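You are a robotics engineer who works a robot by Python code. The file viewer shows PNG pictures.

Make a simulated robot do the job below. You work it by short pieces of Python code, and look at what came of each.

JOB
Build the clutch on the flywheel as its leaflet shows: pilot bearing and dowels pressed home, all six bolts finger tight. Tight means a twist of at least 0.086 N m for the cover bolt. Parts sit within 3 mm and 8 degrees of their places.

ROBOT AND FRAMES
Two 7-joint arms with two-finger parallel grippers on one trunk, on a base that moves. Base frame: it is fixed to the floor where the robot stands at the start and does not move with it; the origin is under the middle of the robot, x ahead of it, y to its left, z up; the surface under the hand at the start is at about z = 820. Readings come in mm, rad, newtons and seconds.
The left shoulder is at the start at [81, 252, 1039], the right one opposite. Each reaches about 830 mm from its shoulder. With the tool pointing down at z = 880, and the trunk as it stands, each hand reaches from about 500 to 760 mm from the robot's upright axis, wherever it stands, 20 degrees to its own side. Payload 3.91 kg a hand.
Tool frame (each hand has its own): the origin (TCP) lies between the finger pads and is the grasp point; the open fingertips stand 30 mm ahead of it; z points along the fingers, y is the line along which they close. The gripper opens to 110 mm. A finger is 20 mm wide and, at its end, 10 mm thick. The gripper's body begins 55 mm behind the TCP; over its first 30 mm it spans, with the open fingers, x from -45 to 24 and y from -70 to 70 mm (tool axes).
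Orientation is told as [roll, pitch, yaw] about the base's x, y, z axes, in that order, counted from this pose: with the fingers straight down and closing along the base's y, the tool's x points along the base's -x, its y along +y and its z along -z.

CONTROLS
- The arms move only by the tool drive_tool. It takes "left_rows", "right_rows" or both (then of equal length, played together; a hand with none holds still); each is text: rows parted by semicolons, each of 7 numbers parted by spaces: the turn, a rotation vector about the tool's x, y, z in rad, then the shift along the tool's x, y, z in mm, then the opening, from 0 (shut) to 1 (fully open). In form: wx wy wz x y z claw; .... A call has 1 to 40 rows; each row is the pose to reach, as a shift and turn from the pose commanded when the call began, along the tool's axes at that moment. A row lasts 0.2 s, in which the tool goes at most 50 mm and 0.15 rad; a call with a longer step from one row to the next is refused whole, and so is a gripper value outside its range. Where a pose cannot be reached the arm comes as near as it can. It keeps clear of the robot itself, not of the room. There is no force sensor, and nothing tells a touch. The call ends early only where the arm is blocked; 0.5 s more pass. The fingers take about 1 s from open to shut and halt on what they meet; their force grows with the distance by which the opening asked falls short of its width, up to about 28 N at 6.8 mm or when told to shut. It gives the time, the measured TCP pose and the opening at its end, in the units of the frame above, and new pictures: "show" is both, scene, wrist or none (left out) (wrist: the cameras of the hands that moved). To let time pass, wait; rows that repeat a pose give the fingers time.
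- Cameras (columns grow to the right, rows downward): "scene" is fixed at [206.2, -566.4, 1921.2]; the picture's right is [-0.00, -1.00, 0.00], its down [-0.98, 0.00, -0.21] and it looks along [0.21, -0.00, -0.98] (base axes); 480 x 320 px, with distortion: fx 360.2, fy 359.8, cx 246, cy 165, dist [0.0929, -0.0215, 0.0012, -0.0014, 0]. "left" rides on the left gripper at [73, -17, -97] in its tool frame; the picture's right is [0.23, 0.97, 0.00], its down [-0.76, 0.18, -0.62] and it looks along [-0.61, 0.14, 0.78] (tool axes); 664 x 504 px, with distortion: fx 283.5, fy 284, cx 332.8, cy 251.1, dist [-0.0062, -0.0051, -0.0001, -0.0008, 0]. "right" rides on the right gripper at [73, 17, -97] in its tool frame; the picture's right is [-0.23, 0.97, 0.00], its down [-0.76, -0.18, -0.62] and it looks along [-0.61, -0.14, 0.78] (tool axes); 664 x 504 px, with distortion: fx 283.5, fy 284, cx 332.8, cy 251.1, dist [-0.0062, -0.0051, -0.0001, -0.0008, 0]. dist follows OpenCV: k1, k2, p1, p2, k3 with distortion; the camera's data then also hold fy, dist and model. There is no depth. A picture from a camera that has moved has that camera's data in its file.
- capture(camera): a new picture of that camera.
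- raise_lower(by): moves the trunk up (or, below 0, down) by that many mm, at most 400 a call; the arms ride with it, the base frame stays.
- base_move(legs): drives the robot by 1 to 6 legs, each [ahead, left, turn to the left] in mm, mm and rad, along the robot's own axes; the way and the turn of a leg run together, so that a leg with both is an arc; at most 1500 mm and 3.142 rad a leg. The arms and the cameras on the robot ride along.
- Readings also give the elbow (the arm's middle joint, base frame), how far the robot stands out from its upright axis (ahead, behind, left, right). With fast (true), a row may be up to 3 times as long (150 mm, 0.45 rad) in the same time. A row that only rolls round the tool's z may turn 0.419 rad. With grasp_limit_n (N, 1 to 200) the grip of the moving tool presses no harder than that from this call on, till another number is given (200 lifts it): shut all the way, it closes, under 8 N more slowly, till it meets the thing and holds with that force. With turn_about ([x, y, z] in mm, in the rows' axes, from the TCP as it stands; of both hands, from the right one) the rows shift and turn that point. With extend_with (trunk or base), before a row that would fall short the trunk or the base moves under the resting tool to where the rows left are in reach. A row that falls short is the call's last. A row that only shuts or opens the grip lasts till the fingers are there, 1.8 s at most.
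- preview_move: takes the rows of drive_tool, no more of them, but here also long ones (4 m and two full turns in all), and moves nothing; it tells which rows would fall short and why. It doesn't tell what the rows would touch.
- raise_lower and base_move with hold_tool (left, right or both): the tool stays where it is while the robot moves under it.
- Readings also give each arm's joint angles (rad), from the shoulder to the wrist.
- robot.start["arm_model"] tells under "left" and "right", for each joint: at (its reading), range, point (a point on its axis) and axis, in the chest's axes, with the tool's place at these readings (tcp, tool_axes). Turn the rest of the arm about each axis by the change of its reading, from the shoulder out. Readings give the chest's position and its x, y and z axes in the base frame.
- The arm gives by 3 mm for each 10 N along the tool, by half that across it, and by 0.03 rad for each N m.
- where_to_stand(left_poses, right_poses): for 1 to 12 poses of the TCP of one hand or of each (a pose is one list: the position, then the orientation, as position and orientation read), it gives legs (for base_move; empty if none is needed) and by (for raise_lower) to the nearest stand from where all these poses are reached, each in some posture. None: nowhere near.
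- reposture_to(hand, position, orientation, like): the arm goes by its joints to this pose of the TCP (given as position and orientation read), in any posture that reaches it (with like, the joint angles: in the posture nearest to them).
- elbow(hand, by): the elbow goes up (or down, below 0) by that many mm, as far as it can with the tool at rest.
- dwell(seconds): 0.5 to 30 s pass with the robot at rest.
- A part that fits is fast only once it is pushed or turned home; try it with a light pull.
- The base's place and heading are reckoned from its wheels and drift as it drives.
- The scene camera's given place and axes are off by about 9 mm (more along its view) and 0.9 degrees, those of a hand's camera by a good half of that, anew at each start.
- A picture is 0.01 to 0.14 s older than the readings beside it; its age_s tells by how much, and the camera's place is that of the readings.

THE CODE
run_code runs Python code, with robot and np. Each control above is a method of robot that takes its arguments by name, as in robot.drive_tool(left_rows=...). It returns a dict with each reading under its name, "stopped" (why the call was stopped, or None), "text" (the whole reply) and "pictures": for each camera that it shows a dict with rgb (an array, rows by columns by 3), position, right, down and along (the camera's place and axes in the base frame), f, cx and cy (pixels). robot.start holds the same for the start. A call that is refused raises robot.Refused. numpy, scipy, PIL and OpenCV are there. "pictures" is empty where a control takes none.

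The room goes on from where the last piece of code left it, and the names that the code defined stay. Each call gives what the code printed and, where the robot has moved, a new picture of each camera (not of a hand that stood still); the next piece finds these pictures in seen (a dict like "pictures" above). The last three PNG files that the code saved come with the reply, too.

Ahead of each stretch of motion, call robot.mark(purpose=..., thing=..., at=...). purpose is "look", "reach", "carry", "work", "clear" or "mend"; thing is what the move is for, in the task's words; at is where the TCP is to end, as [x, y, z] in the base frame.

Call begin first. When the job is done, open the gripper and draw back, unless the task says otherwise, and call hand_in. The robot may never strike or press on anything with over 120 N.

Request:
begin()

```text
The code runs in /workdir/runs/start0.
time: 0.0
left_position: [425.0, -78.2, 1115.2]
left_orientation: [0.0, -0.001, 0.001]
left_finger_gap: 110.1
left_joint angles: [2.52, -0.091, -1.162, 1.299, 1.85, -2.011, 1.527]
left_elbow: [382.7, 195.5, 1167.4]
right_position: [337.0, -377.2, 1137.4]
right_orientation: [-0.001, 0.0, 0.0]
right_finger_gap: 110.1
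right_joint angles: [0.66, 2.094, 0.55, 1.965, -0.817, 1.857, -2.501]
right_elbow: [92.8, -531.8, 1217.8]
trunk travel left (down, up): [-300.0, 214.0]
robot x, y, heading: [1.7, 1.7, -0.002]
stands out: [477.0, 316.0, 312.0, 613.0]
chest position: [64.3, 0.2, 1050.0]
chest axes: [[0.8328, 0.0, -0.5536], [0.0, 1.0, 0.0], [0.5536, 0.0, 0.8328]]
at 0 s; pictures: scene, right, left
```

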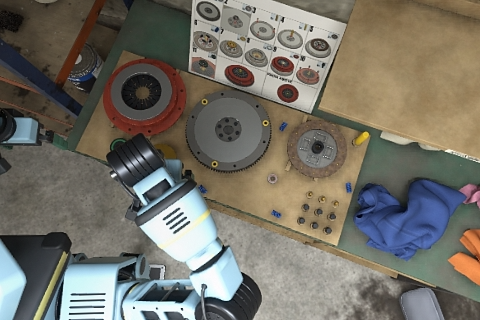

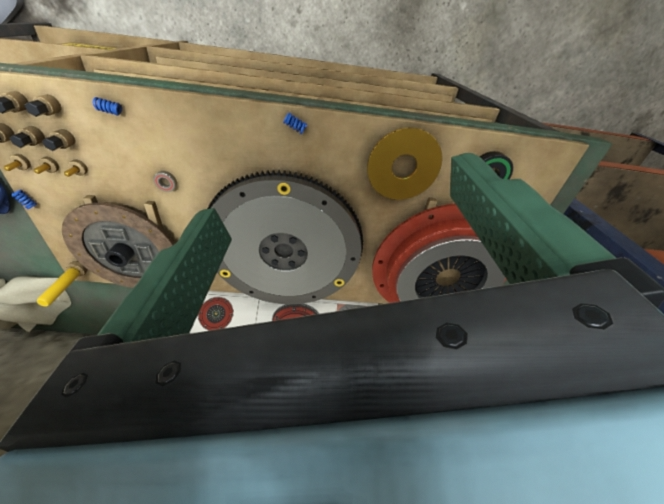

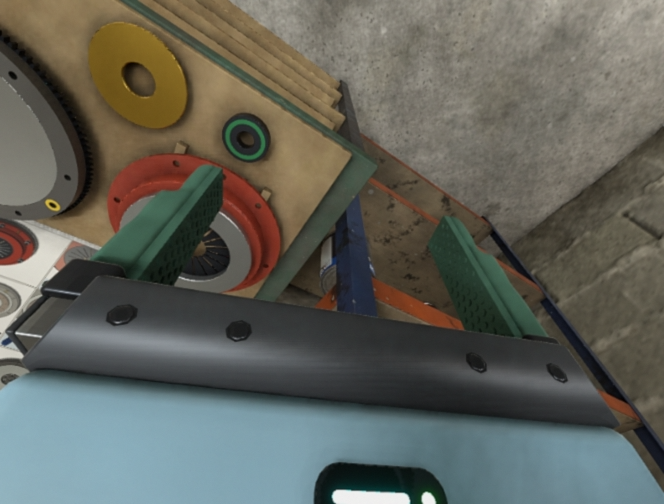

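```python
import cv2, json
from PIL import Image
st=robot.start
print(st.keys())
print(st['text'])
print(st['arm_model'])
for k,p in st['pictures'].items():
    print(k,{a:(b if a!='rgb' else b.shape) for a,b in p.items()})
def crop(p,box,s,name):
    rgb=p['rgb'] if isinstance(p,dict) else p
    im=Image.fromarray(rgb).crop(box); im=im.resize((int(im.width*s),int(im.height*s)),Image.BICUBIC); im.save(name)
crop(st['pictures']['scene'],(180,0,360,120),7,'a.png')
crop(st['pictures']['scene'],(60,30,400,260),4,'b.png')
```

```text
dict_keys(['stopped', 'text', 'time', 'left_position', 'left_orientation', 'left_finger_gap', 'left_joint angles', 'left_elbow', 'right_position', 'right_orientation', 'right_finger_gap', 'right_joint angles', 'right_elbow', 'trunk travel left (down, up)', 'robot x, y, heading', 'stands out', 'chest position', 'chest axes', 'pictures', 'arm_model'])
time: 0.0
left_position: [425.0, -78.2, 1115.2]
left_orientation: [0.0, -0.001, 0.001]
left_finger_gap: 110.1
left_joint angles: [2.52, -0.091, -1.162, 1.299, 1.85, -2.011, 1.527]
left_elbow: [382.7, 195.5, 1167.4]
right_position: [337.0, -377.2, 1137.4]
right_orientation: [-0.001, 0.0, 0.0]
right_finger_gap: 110.1
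right_joint angles: [0.66, 2.094, 0.55, 1.965, -0.817, 1.857, -2.501]
right_elbow: [92.8, -531.8, 1217.8]
trunk travel left (down, up): [-300.0, 214.0]
robot x, y, heading: [1.7, 1.7, -0.002]
stands out: [477.0, 316.0, 312.0, 613.0]
chest position: [64.3, 0.2, 1050.0]
chest axes: [[0.8328, 0.0, -0.5536], [0.0, 1.0, 0.0], [0.5536, 0.0, 0.8328]]
{'left': {'at': [2.52113, -0.08988, -1.16169, 1.29835, 1.84935, -2.0101, 1.52769], 'range': [[-1.15192, 2.96706], [-0.40143, 2.56563], [-2.56563, 2.56563], [0.03491, 2.51327], [-2.86234, 2.86234], [-2.00713, 2.00713], [-3.00197, 3.00197]], 'point': [[20.0, 182.0, 0.0], [20.0, 252.0, 0.0], [77.8, 243.0, 80.9], [201.6, 194.7, 274.6], [201.5, 110.6, 333.7], [159.3, -78.3, 412.3], [189.7, -78.3, 366.5]], 'axis': [[0.0, -1.0, 0.0], [-0.8136, 0.0, 0.5815], [-0.5791, 0.0898, -0.8103], [0.7257, -0.3962, -0.5625], [0.202, 0.9042, -0.3762], [-0.8319, -0.0443, -0.5531], [-0.5537, -0.0001, 0.8327]], 'slides': [False, False, False, False, False, False, False], 'tcp': [264.5, -78.3, 254.0], 'tool_axes': [[-0.8327, -0.0013, -0.5537], [-0.0011, 1.0, -0.0006], [0.5537, 0.0001, -0.8327]]}, 'right': {'at': [0.65921, 2.0937, 0.54978, 1.96437, -0.81629, 1.85773, -2.50123], 'range': [[-1.15192, 2.96706], [-0.40143, 2.56563], [-2.56563, 2.56563], [0.03491, 2.51327], [-2.86234, 2.86234], [-2.00713, 2.00713], [-3.00197, 3.00197]], 'point': [[20.0, -182.0, 0.0], [20.0, -252.0, 0.0], [-10.5, -338.5, 39.4], [-69.9, -532.5, 157.8], [-26.3, -497.1, 243.9], [74.8, -377.4, 382.0], [105.2, -377.4, 336.2]], 'axis': [[0.0, -1.0, 0.0], [-0.7905, 0.0, -0.6125], [-0.3059, -0.8663, 0.3948], [-0.8654, 0.4259, 0.2639], [0.4838, 0.5733, 0.6613], [-0.4977, 0.8017, -0.3309], [0.5535, -0.0001, -0.8329]], 'slides': [False, False, False, False, False, False, False], 'tcp': [180.0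, -377.4, 223.8], 'tool_axes': [[-0.8329, -0.0003, -0.5535], [-0.0002, 1.0, -0.0003], [0.5535, -0.0001, -0.8329]]}}
scene {'position': array([ 206.2, -566.4, 1921.2]), 'right': array([-0.0028, -1.    ,  0.    ]), 'down': array([-0.9771,  0.0027, -0.2128]), 'along': array([ 2.128e-01, -6.000e-04, -9.771e-01]), 'f': 360.2, 'cx': 246.0, 'cy': 165.0, 'fy': 359.8, 'dist': array([ 0.0929, -0.0215,  0.0012, -0.0014,  0.    ]), 'model': 'radial', 'age_s': 0.053, 'rgb': (320, 480, 3)}
right {'position': array([ 263.7, -360.2, 1233.7]), 'right': array([ 2.276e-01,  9.737e-01, -2.000e-04]), 'down': array([ 0.7618, -0.1779,  0.6228]), 'along': array([ 0.6065, -0.142 , -0.7823]), 'f': 283.5, 'cx': 332.8, 'cy': 251.1, 'fy': 284.0, 'dist': array([-0.0062, -0.0051, -0.0001, -0.0008,  0.    ]), 'model': 'radial', 'age_s': 0.032, 'rgb': (504, 664, 3)}
left {'position': array([ 352.1,  -96.2, 1212.2]), 'right': array([-2.280e-01,  9.737e-01, -5.000e-04]), 'down': array([0.7616, 0.1786, 0.623 ]), 'along': array([ 0.6067,  0.1417, -0.7823]), 'f': 283.5, 'cx': 332.8, 'cy': 251.1, 'fy': 284.0, 'dist': array([-0.0062, -0.0051, -0.0001, -0.0008,  0.    ]), 'model': 'radial', 'age_s': 0.034, 'rgb': (504, 664, 3)}
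at 0 s; pictures: a.png, b.png
```

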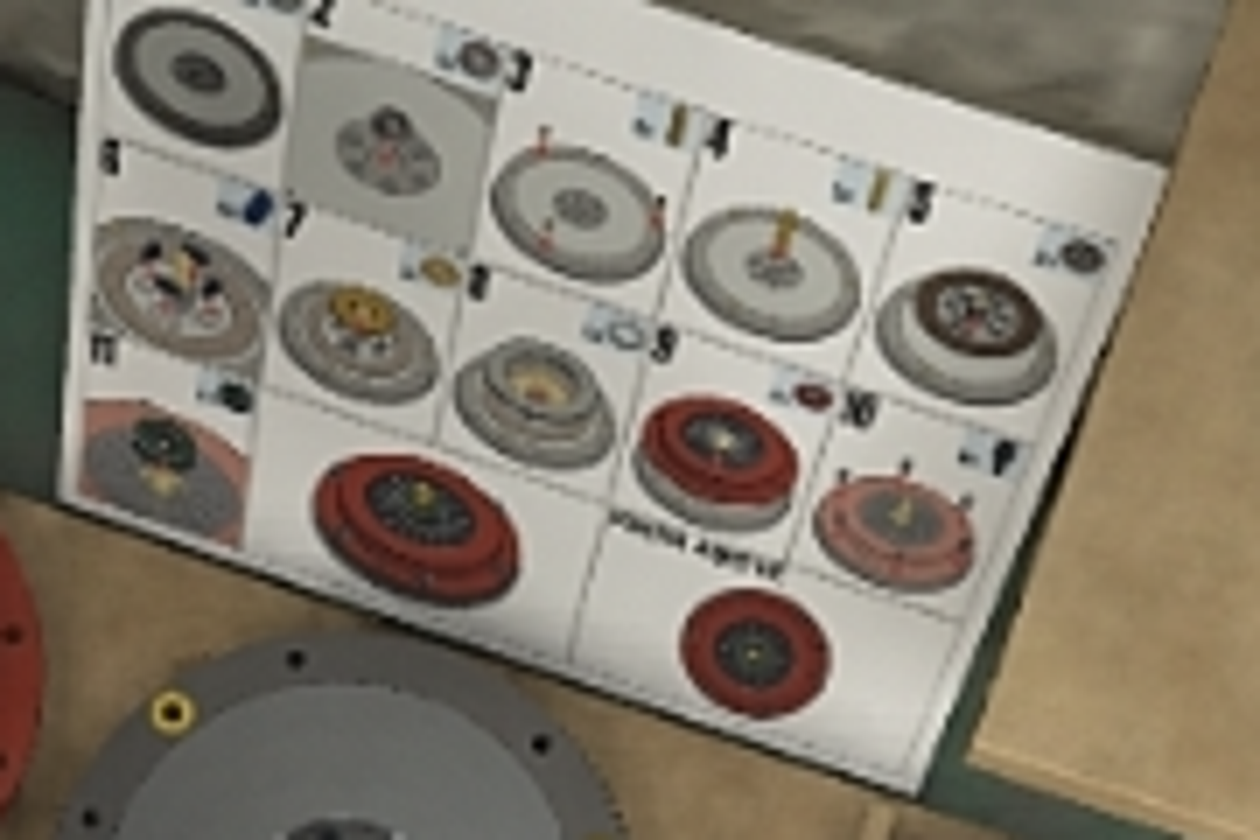

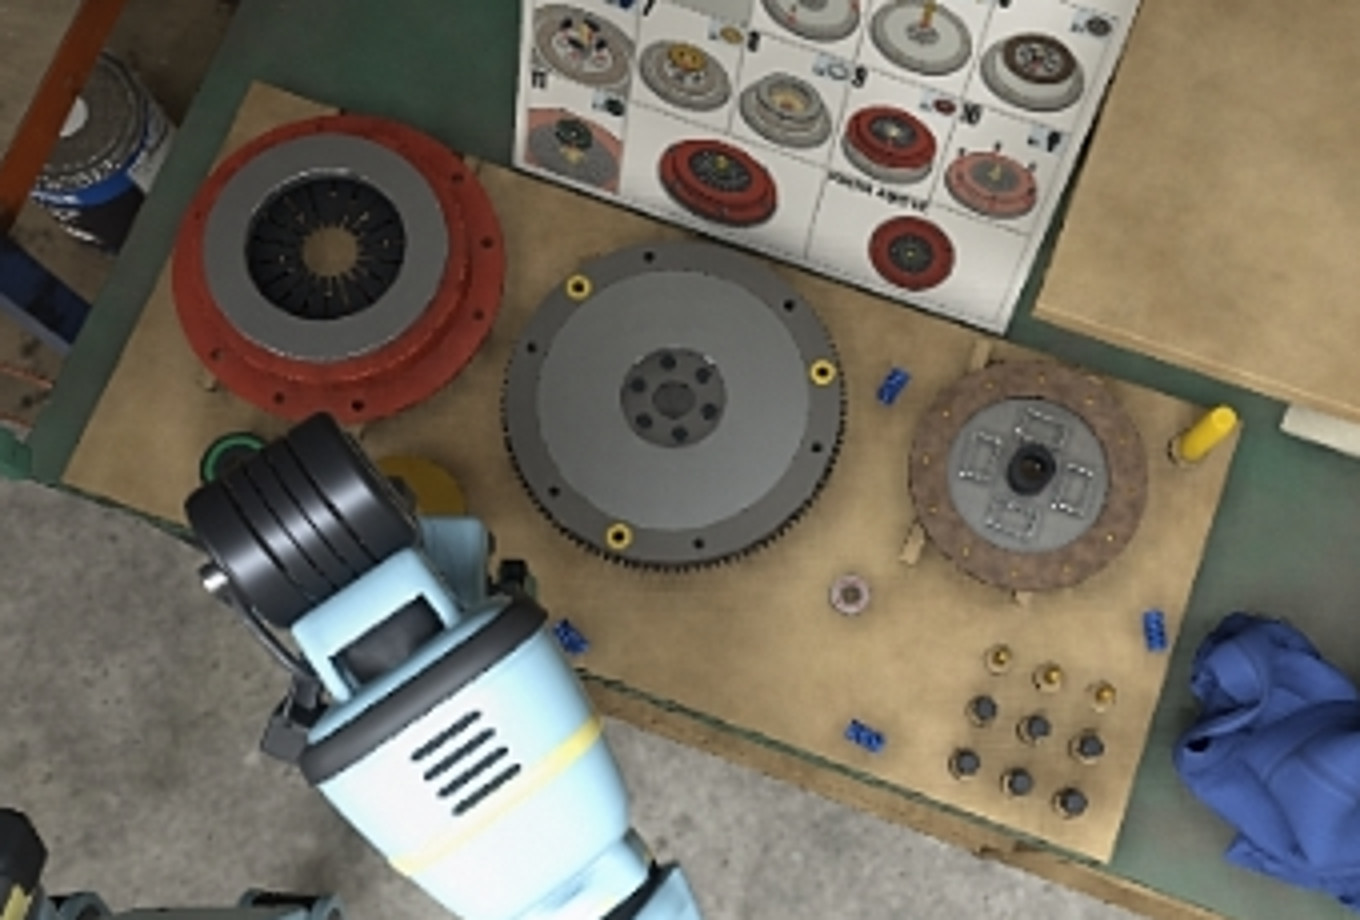

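```python
from scipy.spatial.transform import Rotation as Rot
np.set_printoptions(precision=2,suppress=True,linewidth=160)
def Kd(p): return np.array([[p['f'],0,p['cx']],[0,p['fy'],p['cy']],[0,0,1.]]),np.array(p['dist'],float)
def camR(p): return np.stack([p['right'],p['down'],p['along']],1)
def ray(p,u,v):
    K,d=Kd(p); x=cv2.undistortPoints(np.array([[[u,v]]],float),K,d)[0,0]
    r=camR(p)@np.array([x[0],x[1],1.]); return r/np.linalg.norm(r)
def hit(p,u,v,z):
    r=ray(p,u,v); o=np.array(p['position']); return o+r*(z-o[2])/r[2]
def proj(p,X):
    X=np.atleast_2d(np.array(X,float)); K,d=Kd(p); Xc=(X-p['position'])@camR(p)
    return cv2.projectPoints(Xc,np.zeros(3),np.zeros(3),K,d)[0][:,0]
def tri(obs):
    A=np.zeros((3,3));b=np.zeros(3)
    for p,u,v in obs:
        r=ray(p,u,v);M=np.eye(3)-np.outer(r,r);A+=M;b+=M@p['position']
    X=np.linalg.solve(A,b)
    return X,[np.linalg.norm(np.cross(X-p['position'],ray(p,u,v))) for p,u,v in obs]
S0=st['pictures']['scene'];R0=st['pictures']['right'];L0=st['pictures']['left']
def b2s(x,y): return (60+x/4-0.5,30+y/4-0.5)
pts={'fly':((673,398),(283,250)),'dowA':((618,536),(284,188)),'dowB':((822,372),(225,274)),'dowC':((578,287),(339,283)),'pilot':((850,594),(164,181)),'hub':((1031,466),(117,256)),'spr1':((866,736),(107,105)),'spr2':((570,637),(295,124)),'spr3':((1155,630),(25,199)),'tooltop':((1222,416),(44,302))}
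for k,(a,b) in pts.items():
    print(k,tri([(S0,*b2s(*a)),(R0,*b)]))
for k,a in {'c1':(62,483),'c2':(1108,862),'c3':(1241,425),'c4':(252,83),'cover':(335,260),'bolt':(1035,728),'leafL':(513,163),'leafR':(1005,333),'spr4':(892,385)}.items(): print(k,hit(S0,*b2s(*a),820))
crop(R0,(0,60,332,330),4,'a.png');crop(R0,(250,90,620,340),4,'b.png');crop(L0,(0,0,400,340),3,'c.png')
```

```text
fly (array([ 552.91, -514.09,  838.91]), [np.float64(6.160097742037156), np.float64(6.160097742036997)])
dowA (array([ 439.93, -472.38,  841.65]), [np.float64(7.054814122498229), np.float64(7.05481412249812)])
dowB (array([ 568.05, -629.15,  857.19]), [np.float64(5.299883591709219), np.float64(5.299883591709082)])
dowC (array([ 647.78, -435.99,  842.64]), [np.float64(1.852833290056881), np.float64(1.8528332900569335)])
pilot (array([ 392.68, -647.97,  836.02]), [np.float64(8.923362351874907), np.float64(8.923362351874957)])
hub (array([ 486.29, -785.3 ,  864.24]), [np.float64(8.622660225370108), np.float64(8.622660225370215)])
spr1 (array([ 283.47, -654.84,  843.81]), [np.float64(9.717949492966065), np.float64(9.717949492966024)])
spr2 (array([ 363.44, -433.5 ,  819.94]), [np.float64(8.232229180233213), np.float64(8.232229180233196)])
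spr3 (array([ 364.87, -874.39,  842.95]), [np.float64(7.655783199882696), np.float64(7.655783199882902)])
tooltop (array([ 509.41, -910.59,  920.8 ]), [np.float64(6.540519369653058), np.float64(6.540519369652835)])
c1 [494.56 -38.56 820.  ]
c2 [ 203.07 -834.15  820.  ]
c3 [ 539.61 -957.79  820.  ]
c4 [ 834.97 -161.47  820.  ]
cover [ 680.55 -235.87  820.  ]
bolt [ 301.19 -785.59  820.  ]
leafL [ 766.1  -376.47  820.  ]
leafR [ 617.78 -775.99  820.  ]
spr4 [ 574.42 -684.27  820.  ]
at 0 s; pictures: a.png, b.png, c.png
```

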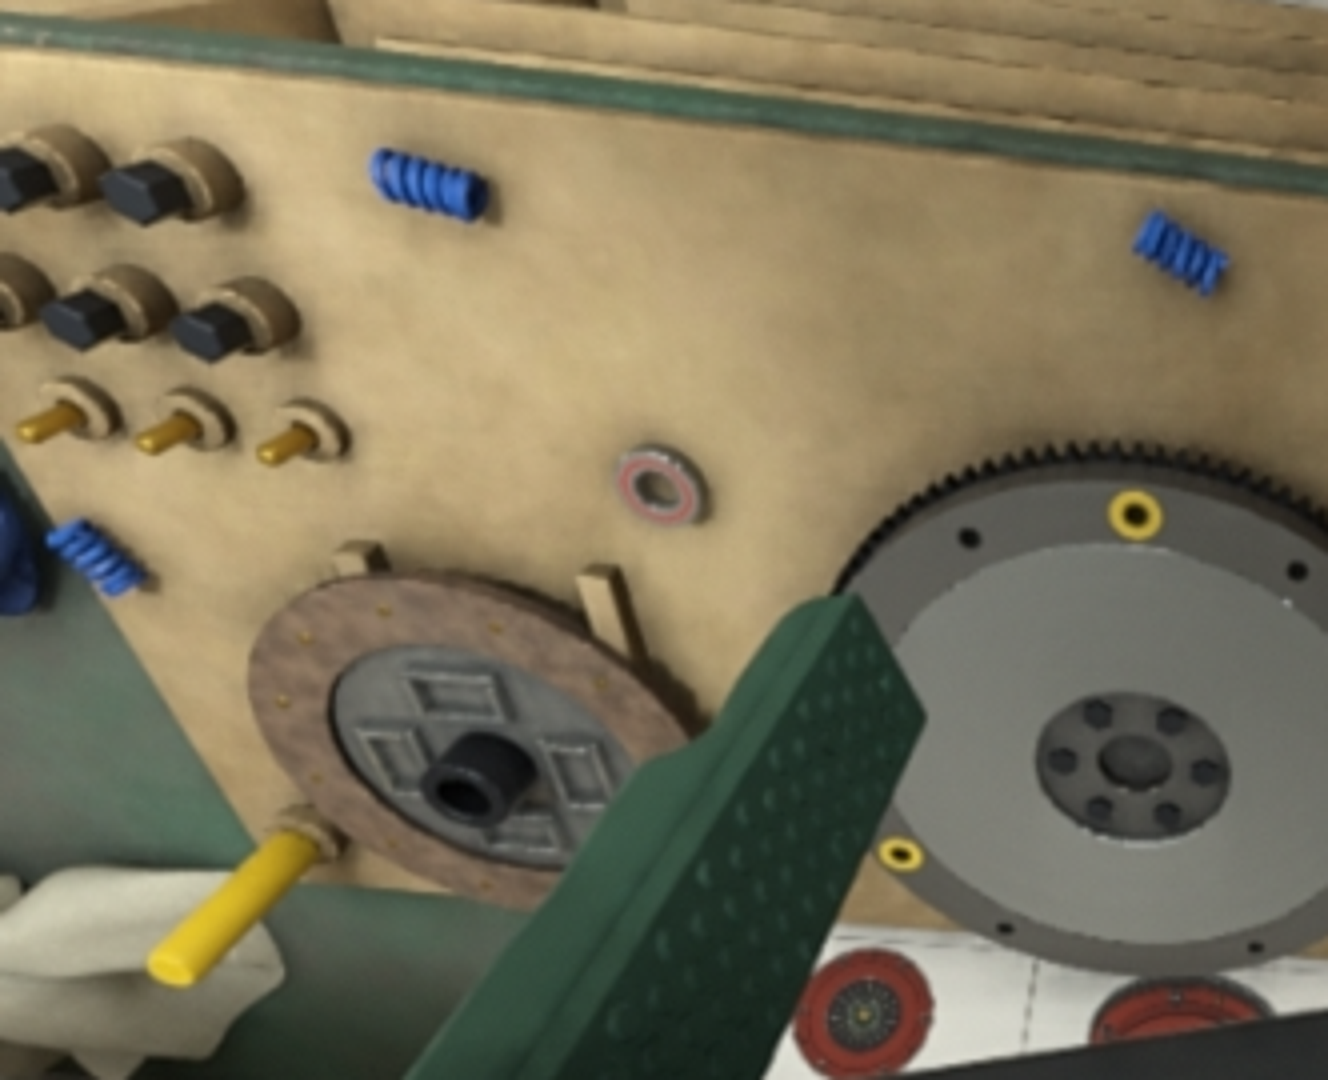

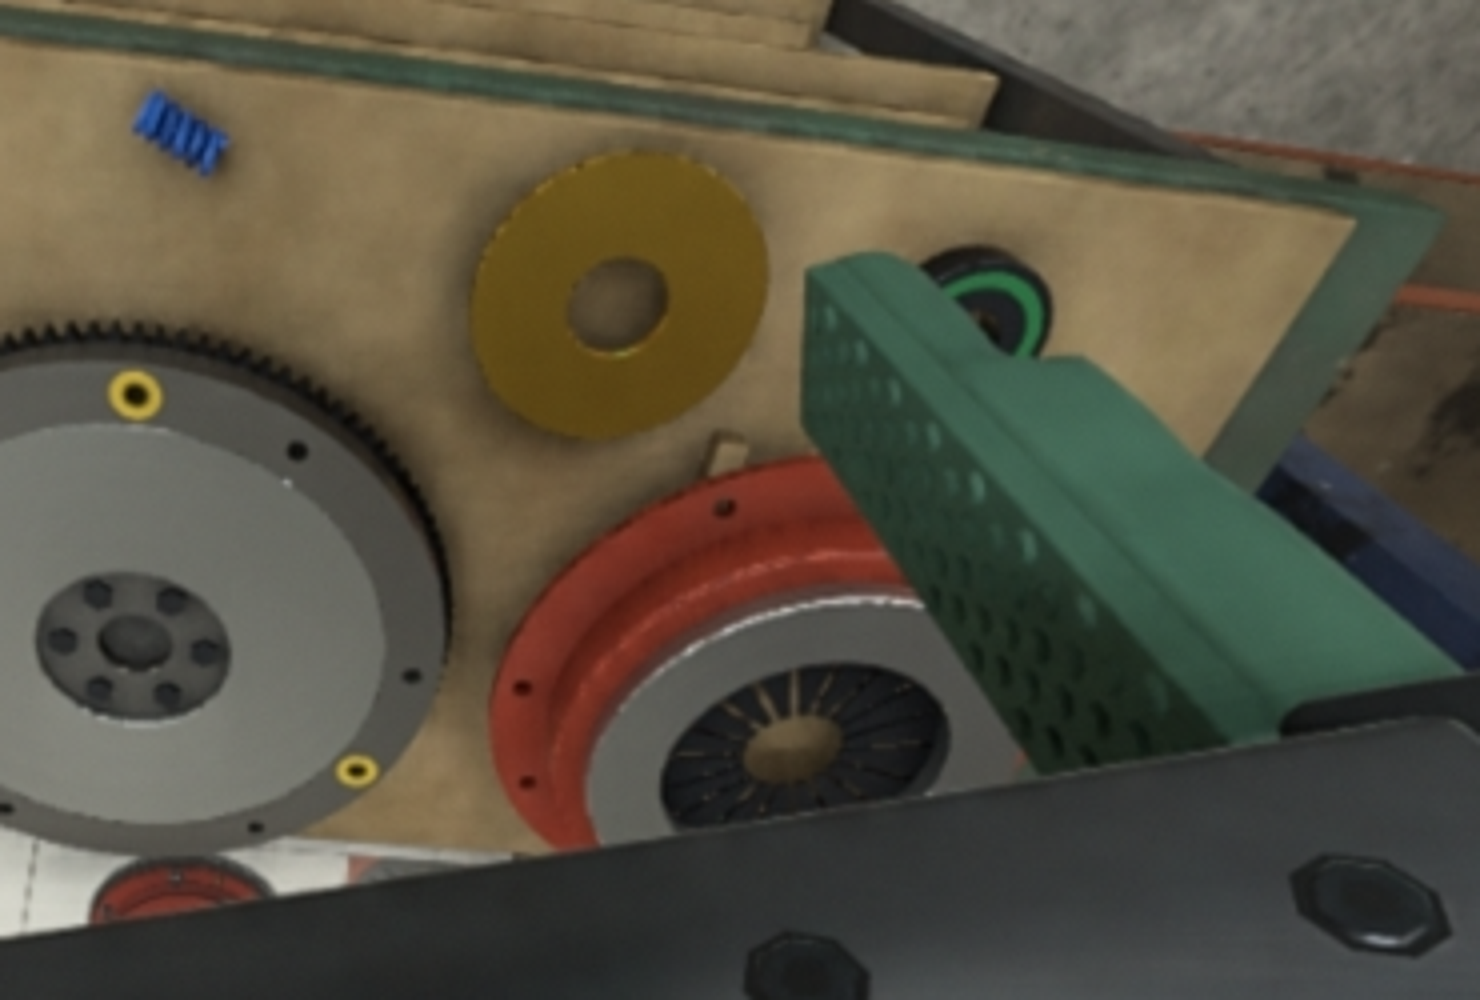

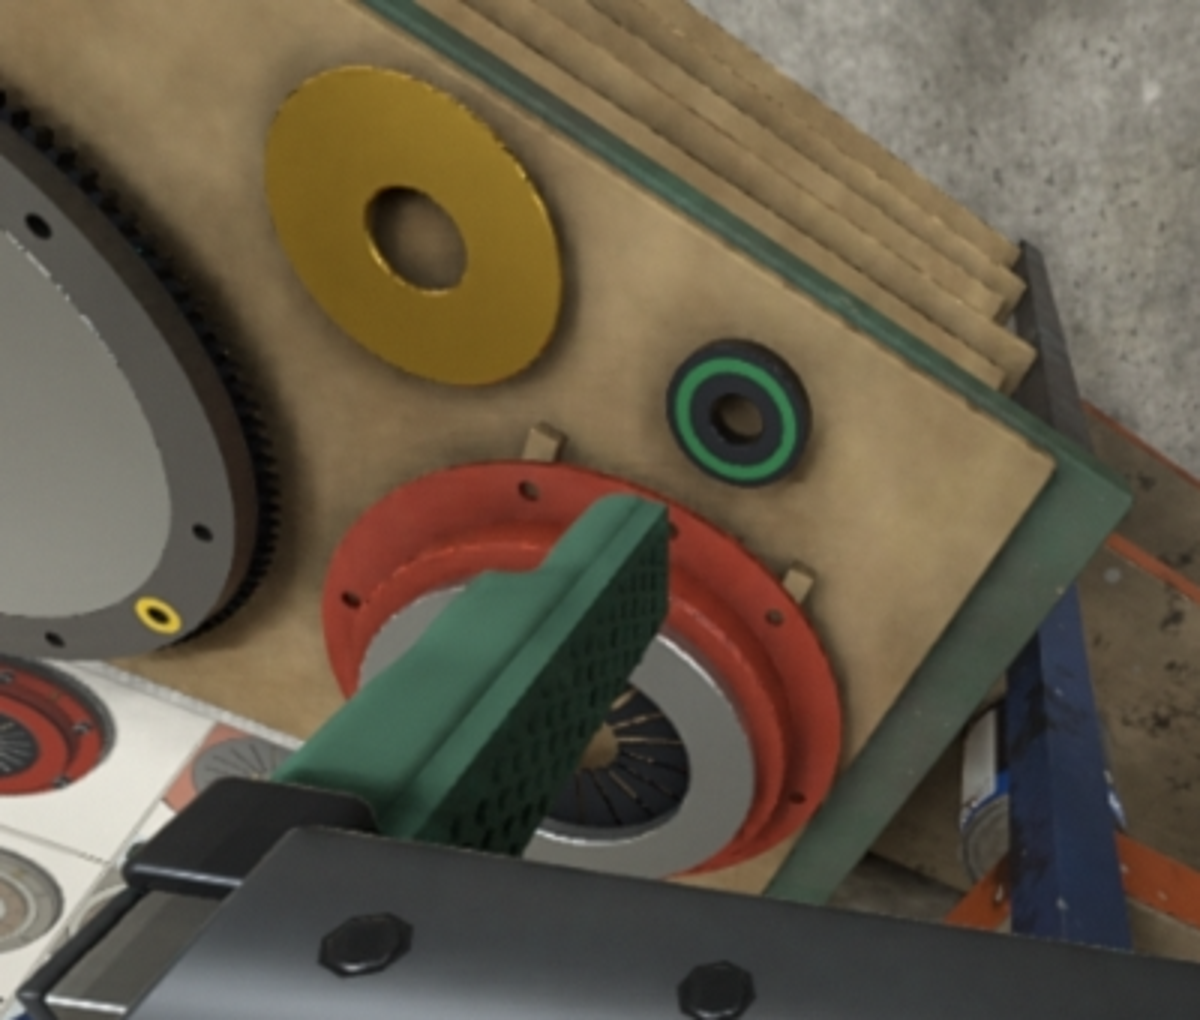

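```python
from scipy.optimize import least_squares
AM=st['arm_model']
R00=np.diag([-1.,1,-1])
def Rof(o): return Rot.from_euler('xyz',o).as_matrix()@R00
def oOf(R): return Rot.from_matrix(R@R00.T).as_euler('xyz')
def fk(h,q,chest=None,allp=False):
    m=AM[h];R=np.eye(3);t=np.zeros(3);P=[]
    for i in range(7):
        a=np.array(m['axis'][i]);a=a/np.linalg.norm(a);p=np.array(m['point'][i])
        P.append(R@p+t)
        Ri=Rot.from_rotvec(a*(q[i]-m['at'][i])).as_matrix()
        t=R@(p-Ri@p)+t;R=R@Ri
    pos=R@np.array(m['tcp'])+t;Rt=R@np.array(m['tool_axes']).T
    if chest is not None:
        c,C=chest;pos=c+C@pos;Rt=C@Rt;P=[c+C@p for p in P]
    return (pos,Rt,P) if allp else (pos,Rt)
def chestof(r): return np.array(r['chest position']),np.array(r['chest axes']).T
ch0=chestof(st)
for h in('left','right'):
    p,R,P=fk(h,st[h+'_joint angles'],ch0,True);print(p,oOf(R),np.array(P))
    print(np.linalg.norm(P[3]-P[1]),np.linalg.norm(P[5]-P[3]),np.linalg.norm(p-P[5]))
yb=-0.351
Rp=[[553,-514,860,0,0,yb],[440,-472,860,0,0,yb],[575,-625,860,0,0,yb],[648,-436,860,0,0,yb],[665,-500,860,0,0,yb],[393,-648,845,0,0,yb],[509,-910,900,0,0,yb],[486,-785,860,0,0,yb],[250,-810,860,0,0,yb],[283,-655,845,0,0,yb]]
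Lp=[[553,-514,880,0,0,yb],[670,-245,880,0,0,yb],[490,-290,850,0,0,yb],[530,-160,850,0,0,yb]]
for a,b in((None,Rp),(Lp,None),(Lp,Rp[:8])):
    kw={}
    if a: kw['left_poses']=a
    if b: kw['right_poses']=b
    try:
        r=robot.where_to_stand(**kw);print(r['text'])
    except Exception as e: print(e)
```

```text
[ 424.7   -78.32 1114.46] [ 0.  0. -0.] [[  80.96  182.2  1038.93]
 [  80.96  252.2  1038.93]
 [ 173.91  243.09 1074.19]
 [ 384.3   194.53 1166.71]
 [ 416.85  110.34 1215.88]
 [ 425.01  -78.65 1304.53]
 [ 424.89  -78.56 1249.56]]
334.170809978038 308.6748692001558 190.070961549624
[ 338.11 -377.09 1136.9 ] [-0. -0.  0.] [[  80.96 -181.8  1038.93]
 [  80.96 -251.8  1038.93]
 [  77.33 -338.29 1088.65]
 [  93.29 -532.24 1220.21]
 [ 177.21 -496.77 1267.81]
 [ 337.76 -376.94 1326.89]
 [ 337.81 -376.99 1271.92]]
334.16171271855177 308.645090322098 189.98768253290916
legs: [[75.0, -300.0, 0.0], [0.0, 0.0, 0.524]]
by: 200.0
legs: [[75.0, -300.0, 0.0], [0.0, 0.0, -0.524]]
by: 0.0
legs: [[75.0, -300.0, 0.0], [0.0, 0.0, -0.262]]
by: 0.0
at 0 s; pictures: scene
```

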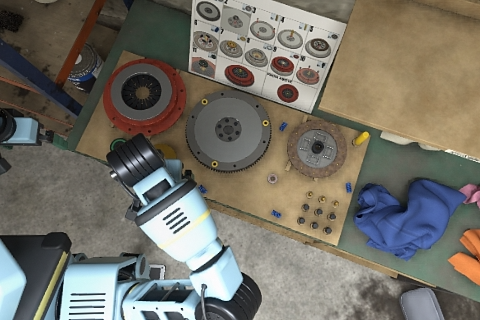

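```python
crop(S0,(0,150,300,320),4,'a.png')
crop(R0,(0,0,664,200),2,'b.png')
# bench edge
for u,v in[(0,66),(150,76),(300,97),(450,121),(608,143)]: print(hit(R0,u,v,815))
for u,v in[(100,200),(110,250),(150,268),(165,270),(150,255),(200,260)]: print(hit(S0,u,v,0),hit(S0,u,v,200))
def ik(h,pos,R,chest,q0,w=0.02):
    rg=np.array(AM[h]['range']);q0=np.clip(q0,rg[:,0]+1e-3,rg[:,1]-1e-3)
    def f(q):
        p,Rt=fk(h,q,chest);return np.r_[(p-pos),200*Rot.from_matrix(Rt@R.T).as_rotvec(),w*(q-q0)*10]
    s=least_squares(f,q0,bounds=(rg[:,0],rg[:,1]));return s.x,np.linalg.norm(s.fun[:6])
def chest_at(x,y,th):
    Z=Rot.from_euler('z',th).as_matrix();return Z@ch0[0]+[x,y,0],Z@ch0[1]
for (x,y,th) in[(60,-270,-0.351)]:
    ch=chest_at(x,y,th)
    for h,PP in(('right',Rp),('left',Lp)):
        for p in PP:
            q,e=ik(h,np.array(p[:3],float),Rof(p[3:]),ch,np.array(st[h+'_joint angles']))
            P=fk(h,q,ch,True)[2]
            print(h,p[:3],q,round(e,1),P[3],round(np.linalg.norm(P[5]-P[1])))
```

```text
[ 201.26 -778.13  815.  ]
[ 258.62 -597.79  815.  ]
[ 325.69 -419.19  815.  ]
[ 401.12 -225.38  815.  ]
[483.36   2.84 815.  ]
[438.48 200.67   0.  ] [414.29 120.82 200.  ]
[182.67 127.01   0.  ] [185.12  54.82 200.  ]
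[ 91.44 -79.92   0.  ] [ 103.39 -130.57  200.  ]
[  80.65 -155.76    0.  ] [  93.72 -198.51  200.  ]
[154.74 -75.71   0.  ] [ 160.1  -126.79  200.  ]
[ 127.11 -330.9     0.  ] [ 135.34 -355.42  200.  ]
right [553, -514, 860] [-0.97  2.57  1.57  1.79 -1.57  1.38 -1.93] 57.5 [ 273.17 -782.45 1043.83] 448
right [440, -472, 860] [-0.96  2.57  1.57  2.1  -1.55  1.46 -1.61] 31.8 [ 273.09 -782.42 1047.53] 371
right [575, -625, 860] [-0.96  2.57  1.57  1.51 -1.56  1.5  -2.21] 23.1 [ 273.15 -782.44 1044.96] 508
right [648, -436, 860] [-1.01  2.57  1.57  1.77 -1.64  1.09 -1.93] 149.1 [ 273.14 -782.44 1032.71] 452
right [665, -500, 860] [-0.99  2.57  1.57  1.65 -1.62  1.15 -2.06] 128.2 [ 273.19 -782.46 1035.89] 479
right [393, -648, 845] [-0.23  2.45  0.61  2.14 -1.24  0.95 -2.08] 0.0 [ 180.13 -793.13 1205.01] 362
right [509, -910, 900] [-0.69  2.38  1.12  0.96 -1.25  1.5  -3.  ] 0.0 [ 214.69 -817.66 1102.62] 596
right [486, -785, 860] [-0.37  2.47  0.6   1.53 -1.02  1.1  -2.65] 0.0 [ 203.86 -797.74 1174.61] 503
right [250, -810, 860] [ 0.69  1.91 -0.28  2.21 -1.39  1.24 -2.59] 0.0 [ -42.79 -837.86 1143.8 ] 341
right [283, -655, 845] [-0.05  2.12  0.48  2.49 -1.47  1.1  -1.95] 0.0 [  77.04 -839.45 1172.26] 263
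left [553, -514, 880] [ 2.16 -0.02 -1.47  1.21  1.53 -1.67  1.22] 0.0 [ 522.79 -208.08 1042.01] 561
left [670, -245, 880] [ 2.09  0.72 -1.39  1.62  1.53 -1.71  0.89] 0.0 [ 543.15   33.17 1027.45] 485
left [490, -290, 850] [ 2.01  0.66 -1.41  2.17  1.52 -1.7   1.5 ] 0.0 [ 547.09   11.15 1003.49] 352
left [530, -160, 850] [ 2.02  1.1  -1.42  2.28  1.55 -1.64  1.17] 0.0 [ 485.34  144.79 1020.16] 323
at 0 s; pictures: a.png, b.png
```

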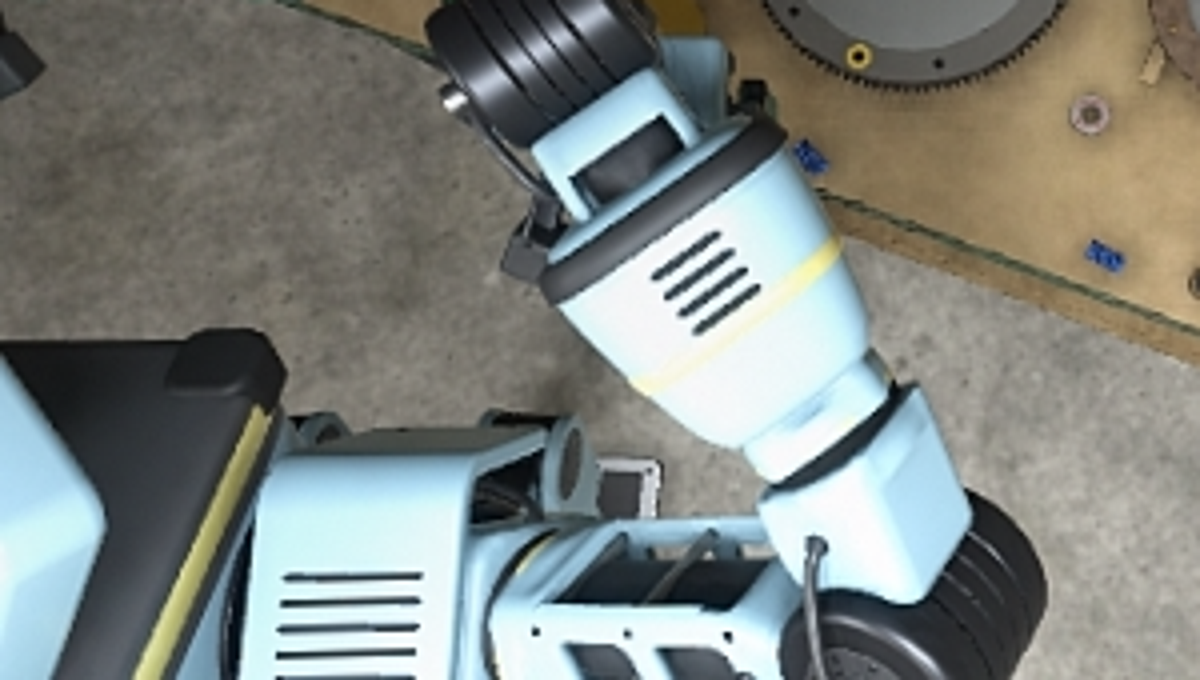

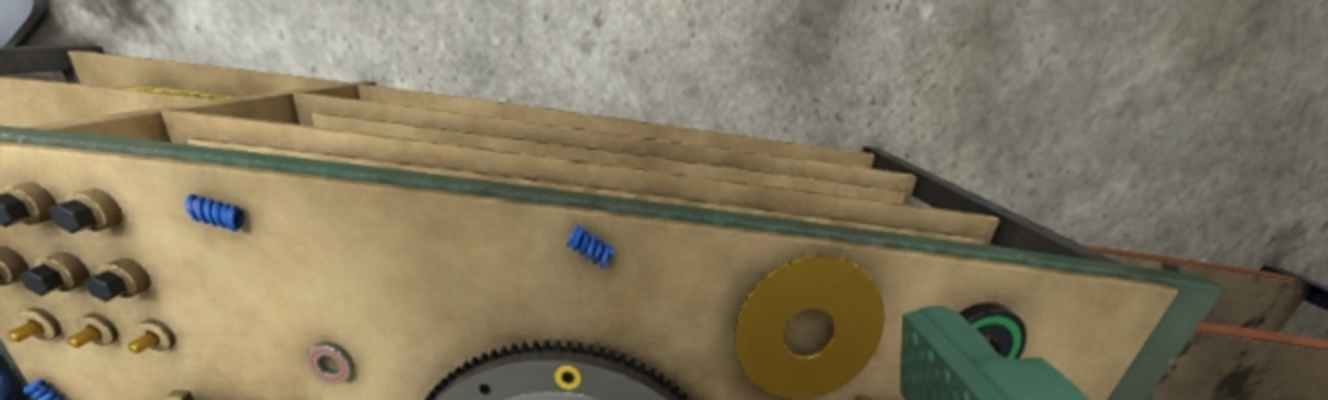

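```python
import time
def fkf(h,q,chest):
    m=AMn[h];R=np.eye(3);t=np.zeros(3);P=[];A=[]
    for i in range(7):
        a=m['a'][i];p=m['p'][i];P.append(R@p+t);A.append(R@a)
        th=q[i]-m['at'][i];K=m['K'][i];Ri=np.eye(3)+np.sin(th)*K+(1-np.cos(th))*K@K
        t=R@(p-Ri@p)+t;R=R@Ri
    c,C=chest
    return c+C@(R@m['tcp']+t),C@R@m['T'],np.array(P)@C.T+c,np.array(A)@C.T
AMn={}
for h in AM:
    a=np.array(AM[h]['axis']);a/=np.linalg.norm(a,axis=1)[:,None]
    U,_,V=np.linalg.svd(np.array(AM[h]['tool_axes']).T)
    AMn[h]=dict(a=a,p=np.array(AM[h]['point']),at=np.array(AM[h]['at']),K=[np.array([[0,-x[2],x[1]],[x[2],0,-x[0]],[-x[1],x[0],0]]) for x in a],tcp=np.array(AM[h]['tcp']),T=U@V,rg=np.array(AM[h]['range']))
def rv(R): return cv2.Rodrigues(R)[0][:,0]
def ikf(h,pos,R,chest,q0,n=60,mg=0.03):
    rg=AMn[h]['rg'];q=np.clip(np.array(q0,float),rg[:,0]+mg,rg[:,1]-mg)
    for it in range(n):
        p,Rt,P,A=fkf(h,q,chest);e=np.r_[pos-p,200*rv(R@Rt.T)]
        if np.linalg.norm(e)<0.2:break
        J=np.r_[np.cross(A,p-P).T,200*A.T];W=np.ones(7)
        for k in range(3):
            Jw=J*W;dq=W*(Jw.T@np.linalg.solve(Jw@Jw.T+100*np.eye(6),e))
            bad=((q>=rg[:,1]-mg-1e-6)&(dq>0))|((q<=rg[:,0]+mg+1e-6)&(dq<0))
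            if not bad.any():break
            W[bad]=0
        dq*=min(1,0.25/np.abs(dq).max());q=np.clip(q+dq,rg[:,0]+mg,rg[:,1]-mg)
    return q,np.linalg.norm(e)
def rmap(h,q0,z,ys,xs=range(750,250,-50),yaw=0):
    print(h,z,'     ',' '.join('%4d'%y for y in ys))
    for x in xs:
        row=[]
        for y in ys:
            q,e=ikf(h,np.array([x,y,z],float),Rof([0,0,yaw]),ch0,q0)
            row.append('%4.1f'%q[6] if e<1 else '   .')
        print('x=%4d        '%x,' '.join(row))
qr=np.array(st['right_joint angles']);ql=np.array(st['left_joint angles'])
rmap('right',qr,860,range(200,-700,-50))
rmap('left',ql,860,range(500,-400,-50))
rng=np.random.default_rng(0)
for tgt in([520,-100,860],[520,-250,860]):
  sols=[]
  for i in range(40):
    rg=AMn['right']['rg'];q,e=ikf('right',np.array(tgt,float),Rof([0,0,0]),ch0,rng.uniform(rg[:,0],rg[:,1]),100)
    if e<1: sols.append(np.r_[q,fkf('right',q,ch0)[2][3]])
  sols=np.array(sorted(sols,key=lambda s:(np.sign(s[5]),s[2])));print(sols)
```

```text
right 860        200  150  100   50    0  -50 -100 -150 -200 -250 -300 -350 -400 -450 -500 -550 -600 -650
x= 750            .    .    .    .    .    .    .    .    .    .    .    .    .    .    .    .    .    .
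x= 700            .    .    .    .    .    .    .    .    .    .    .    .    .    .    .    .    .    .
x= 650            .    .    .    .    .    .    .    .    .    . -2.7 -2.8 -3.0    .    .    .    .    .
x= 600            .    .    .    .    .    .    .    .    . -2.4 -2.6 -2.7 -2.8 -3.0    .    .    .    .
x= 550            .    .    .    .    .    .    .    . -2.2 -2.4 -2.5 -2.6 -2.7 -2.9 -3.0    .    .    .
x= 500            .    .    .    .    .    .    . -2.0 -2.1 -2.3 -2.4 -2.5 -2.6 -2.8 -2.9    .    .    .
x= 450            .    .    .    .    .    .    . -1.8 -2.0 -2.2 -2.3 -2.4 -2.5 -2.7 -2.8 -3.0    .    .
x= 400            .    .    .    .    .    .    . -1.7 -1.9 -2.0 -2.2 -2.3 -2.5 -2.6 -2.8 -3.0    .    .
x= 350            .    .    .    .    .    .    . -1.6 -1.8 -1.9 -2.1 -2.2 -2.4 -2.6 -2.8 -3.0    .    .
x= 300            .    .    .    .    .    .    .    .    .    .    .    . -2.4 -2.6 -2.8 -3.0    .    .
left 860        500  450  400  350  300  250  200  150  100   50    0  -50 -100 -150 -200 -250 -300 -350
x= 750            .    .    .    .    .    .    .    .    .    .    .    .    .    .    .    .    .    .
x= 700            .    .  0.0  0.2  0.3  0.4  0.4  0.5  0.5    .    .    .    .    .    .    .    .    .
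x= 650         -0.0  0.1  0.3  0.4  0.5  0.6  0.7  0.7  0.8  0.8  0.8    .    .    .    .    .    .    .
x= 600          0.1  0.3  0.4  0.5  0.7  0.8  0.8  0.9  1.0  1.0  1.0  1.0  0.9    .    .    .    .    .
x= 550          0.2  0.4  0.5  0.7  0.8  0.9  1.0  1.1  1.1  1.2  1.2  1.2  1.2  1.1    .    .    .    .
x= 500          0.3  0.5  0.6  0.7  0.9  1.0  1.1  1.2  1.3  1.3  1.4  1.4  1.4  1.3    .    .    .    .
x= 450          0.4  0.5  0.7  0.8  1.0  1.1  1.2  1.4  1.4  1.5  1.5  1.6  1.5  1.5    .    .    .    .
x= 400          0.4  0.5  0.7  0.9  1.1  1.2  1.4  1.5  1.6  1.7  1.7  1.7  1.7  1.7  1.6    .    .    .
x= 350          0.4  0.6  0.7  0.9  1.1  1.3  1.5  1.6  1.8  1.8  1.9  1.9  1.9  1.8  1.8    .    .    .
x= 300          0.3  0.5  0.7    .    .    .    .    .  1.9  2.0  2.0  2.0  2.0  2.0    .    .    .    .
code5:28: RuntimeWarning: divide by zero encountered in scalar divide
  dq*=min(1,0.25/np.abs(dq).max());q=np.clip(q+dq,rg[:,0]+mg,rg[:,1]-mg)
[[   2.77    0.24   -2.38    1.71    2.2    -0.96    1.02  361.59 -310.85 1210.47]
 [   2.47    0.43   -1.95    1.71    1.83   -1.3     1.19  382.91 -366.27 1124.9 ]
 [   1.95    0.45   -1.27    1.71    1.41   -1.8     1.22  388.14 -371.1   983.49]
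 [   1.85    0.42   -1.13    1.71    1.32   -1.91    1.19  385.48 -361.38  955.7 ]
 [   1.79    0.39   -1.05    1.71    1.26   -1.97    1.17  383.01 -352.95  937.94]
 [   2.75    0.26   -2.35    1.71   -0.98    0.99   -2.1   363.71 -316.52 1204.84]
 [   2.44    0.44   -1.9     1.71   -1.34    1.33   -1.94  384.18 -369.26 1115.91]
 [   2.3     0.47   -1.73    1.71   -1.46    1.47   -1.92  387.98 -377.52 1078.92]
 [   1.93    0.44   -1.24    1.71   -1.75    1.83   -1.93  387.68 -369.24  977.31]
 [   1.79    0.38   -1.05    1.72   -1.88    1.98   -1.97  382.94 -352.65  937.42]]
[[   2.66    0.75   -2.22    1.83    1.87   -1.21    0.9   317.32 -460.59 1149.42]
 [   2.53    0.81   -2.03    1.83    1.77   -1.33    0.94  318.2  -474.1  1116.17]
 [   2.51    0.81   -2.01    1.83    1.76   -1.35    0.94  318.29 -475.15 1112.77]
 [   2.2     0.86   -1.59    1.83    1.6    -1.57    0.96  319.96 -485.16 1048.39]
 [   1.82    0.8    -1.08    1.83    1.4    -1.85    0.94  321.92 -472.44  968.77]
 [   1.71    0.75   -0.92    1.83    1.32   -1.95    0.92  322.55 -461.21  941.73]
 [   1.69    0.74   -0.9     1.83    1.31   -1.97    0.92  322.63 -459.36  938.02]
 [   1.69    0.74   -0.9     1.83    1.3    -1.97    0.92  322.65 -459.06  937.46]
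 [   1.68    0.74   -0.89    1.83    1.3    -1.98    0.91  322.69 -458.31  936.03]
 [  -0.3     2.54    0.64    1.83    2.06   -1.02    0.81  315.9  -426.69 1199.81]
 [  -0.3     2.54    0.64    1.83    2.06   -1.02    0.81  315.9  -426.69 1199.8 ]
 [   2.77    0.68   -2.38    1.83   -1.18    1.11   -2.28  316.58 -444.3  1177.1 ]
 [   2.75    0.69   -2.35    1.83   -1.2     1.13   -2.27  316.73 -447.88 1171.71]
 [   2.7     0.73   -2.28    1.83   -1.24    1.18   -2.25  317.07 -455.44 1159.13]
 [   2.03    0.85   -1.37    1.83   -1.63    1.69   -2.18  320.81 -483.18 1014.46]
 [   1.97    0.84   -1.29    1.83   -1.66    1.74   -2.18  321.14 -481.11 1001.57]
 [  -0.35    2.48    0.72    1.83   -1.15    1.08   -2.29  316.39 -439.64 1183.67]
 [  -0.38    2.46    0.77    1.83   -1.18    1.12   -2.28  316.62 -445.85 1174.84]]
at 0 s; pictures: none, as the robot has not moved
```

```python
last=st
CMD={}
def meas(h,r=None):
    r=r or last; return np.array(r[h+'_position'],float),Rof(r[h+'_orientation'])
def sync(h):
    CMD[h]=meas(h)
GR={'left':1.0,'right':1.0}
sync('left');sync('right')
def rowstr(p0,R0_,poses):
    out=[]
    for p,R,g in poses:
        w=rv(R0_.T@R);d=R0_.T@(np.array(p,float)-p0)
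        out.append('%.5f %.5f %.5f %.3f %.3f %.3f %.4f'%(*w,*d,g))
    return '; '.join(out)
for tgt in([380,112,860],[320,70,850],[320,300,850],[350,400,860],[530,-80,880],[640,80,870],[620,470,920]):
    r=robot.preview_move(left_rows=rowstr(*meas('left'),[([tgt[0],tgt[1],1000],Rof([0,0,0]),1),(tgt,Rof([0,0,0]),1)]))
    print(tgt,r['text'])
```

```text
[380, 112, 860] every row is in reach
[320, 70, 850] left hand would fall short: row 1 (row 1: the arm would meet the robot's body; short by 112.0 mm and 0.0 rad; another posture of the arm reaches the last pose; with extend_with the robot looks for a place from which the rows are in reach)
[320, 300, 850] left hand would fall short: row 1, 2 (row 1: the arm would meet the robot's body; short by 278.0 mm and 0.0 rad; the last pose is in reach with the trunk moved by 50.0 mm; with extend_with the robot looks for a place from which the rows are in reach)
[350, 400, 860] left hand would fall short: row 1 (row 1: the arm would meet the robot's body; short by 353.0 mm and 0.0 rad; another posture of the arm reaches the last pose; with extend_with the robot looks for a place from which the rows are in reach)
[530, -80, 880] every row is in reach
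[640, 80, 870] every row is in reach
[620, 470, 920] every row is in reach
at 0 s; pictures: scene
```

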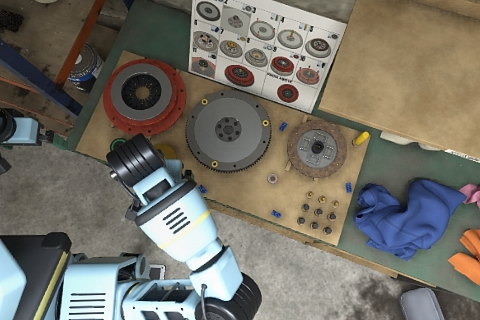

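```python
import re
def inner(h,y,z,yaw):
    xs=list(range(520,270,-20))
    poses=[([500,y,1000],Rof([0,0,yaw]),1)]+[([x,y,z],Rof([0,0,yaw]),1) for x in xs]
    r=robot.preview_move(**{h+'_rows':rowstr(*meas(h),poses)})
    m=re.search(r'row (\d+)',r['text'])
    if not m: return 'all'
    k=int(m.group(1));return (xs[k-2] if k>1 else 'first'), r['text'].split('(')[1][8:40]
for z in(850,950):
  for y in(0,100,200,300,400,460):
    print(z,y,[inner('left',y,z,yaw) for yaw in(0,-1.2,1.2)])
```

```text
850 0 ['all', 'all', (280, 'joint 1, 7 at its end ')]
850 100 [(280, 'joint 4 at its end '), (280, 'joint 4 at its end '), (280, 'joint 1, 4, 7 at its end ')]
850 200 [(320, 'joint 4 at its end '), (320, 'joint 4 at its end '), (320, 'joint 4 at its end ')]
850 300 [(320, 'joint 4 at its end '), (320, 'joint 4 at its end '), (320, 'joint 4 at its end ')]
850 400 [(280, 'joint 4 at its end '), (280, 'joint 4 at its end '), (280, 'joint 4 at its end ')]
850 460 ['all', 'all', 'all']
950 0 [(300, "the arm would meet the robot's b"), 'all', (300, "the arm would meet the robot's b")]
950 100 [(300, "the arm would meet the robot's b"), 'all', 'all']
950 200 [(300, 'joint 4 at its end '), (300, 'joint 4 at its end '), (300, 'joint 4 at its end ')]
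950 300 [(300, 'joint 4 at its end '), (300, 'joint 4 at its end '), (300, 'joint 4 at its end ')]
950 400 ['all', 'all', 'all']
950 460 ['all', 'all', 'all']
at 0 s; pictures: scene
```

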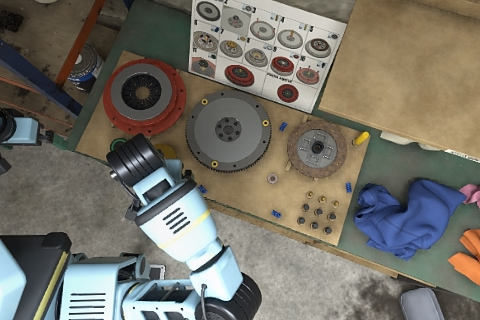

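```python
LOG=[]   # pictures with readings
def keep(r,tag):
    global last
    if 'left_position' in r: last=r
    for k,p in r['pictures'].items(): LOG.append(dict(tag=tag,cam=k,p=p,r=last))
    return r
def cap(c,tag):
    r=robot.capture(camera=c); p=r['pictures'][c]; LOG.append(dict(tag=tag,cam=c,p=p,r=last)); return p
robot.mark(purpose='reach',thing='pilot bearing (drive to the stand at the flywheel)',at=[254,-724,1137])
r=keep(robot.base_move(legs=[[110.7,-239.1,-0.351]]),'base')
print(r['text'])
sync('left');sync('right')
R1=cap('right','b1');L1=cap('left','b1');S1=cap('scene','b1')
```

```text
time: 2.8
left_position: [437.3, -470.5, 1115.1]
left_orientation: [0.001, -0.001, -0.357]
left_finger_gap: 110.1
left_joint angles: [2.522, -0.089, -1.162, 1.299, 1.85, -2.011, 1.527]
left_elbow: [496.1, -202.1, 1170.4]
right_position: [250.7, -719.9, 1136.9]
right_orientation: [0.003, -0.001, -0.357]
right_finger_gap: 110.1
right_joint angles: [0.66, 2.094, 0.55, 1.965, -0.817, 1.857, -2.501]
right_elbow: [-35.2, -781.5, 1224.4]
trunk travel left (down, up): [-300.0, 214.0]
robot x, y, heading: [67.5, -245.6, -0.359]
stands out: [477.0, 316.0, 312.0, 612.0]
chest position: [126.5, -271.7, 1050.7]
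chest axes: [[0.7799, -0.2924, -0.5534], [0.3506, 0.9365, -0.0007], [0.5184, -0.1935, 0.8329]]
at 3 s; pictures: scene, right, left
```

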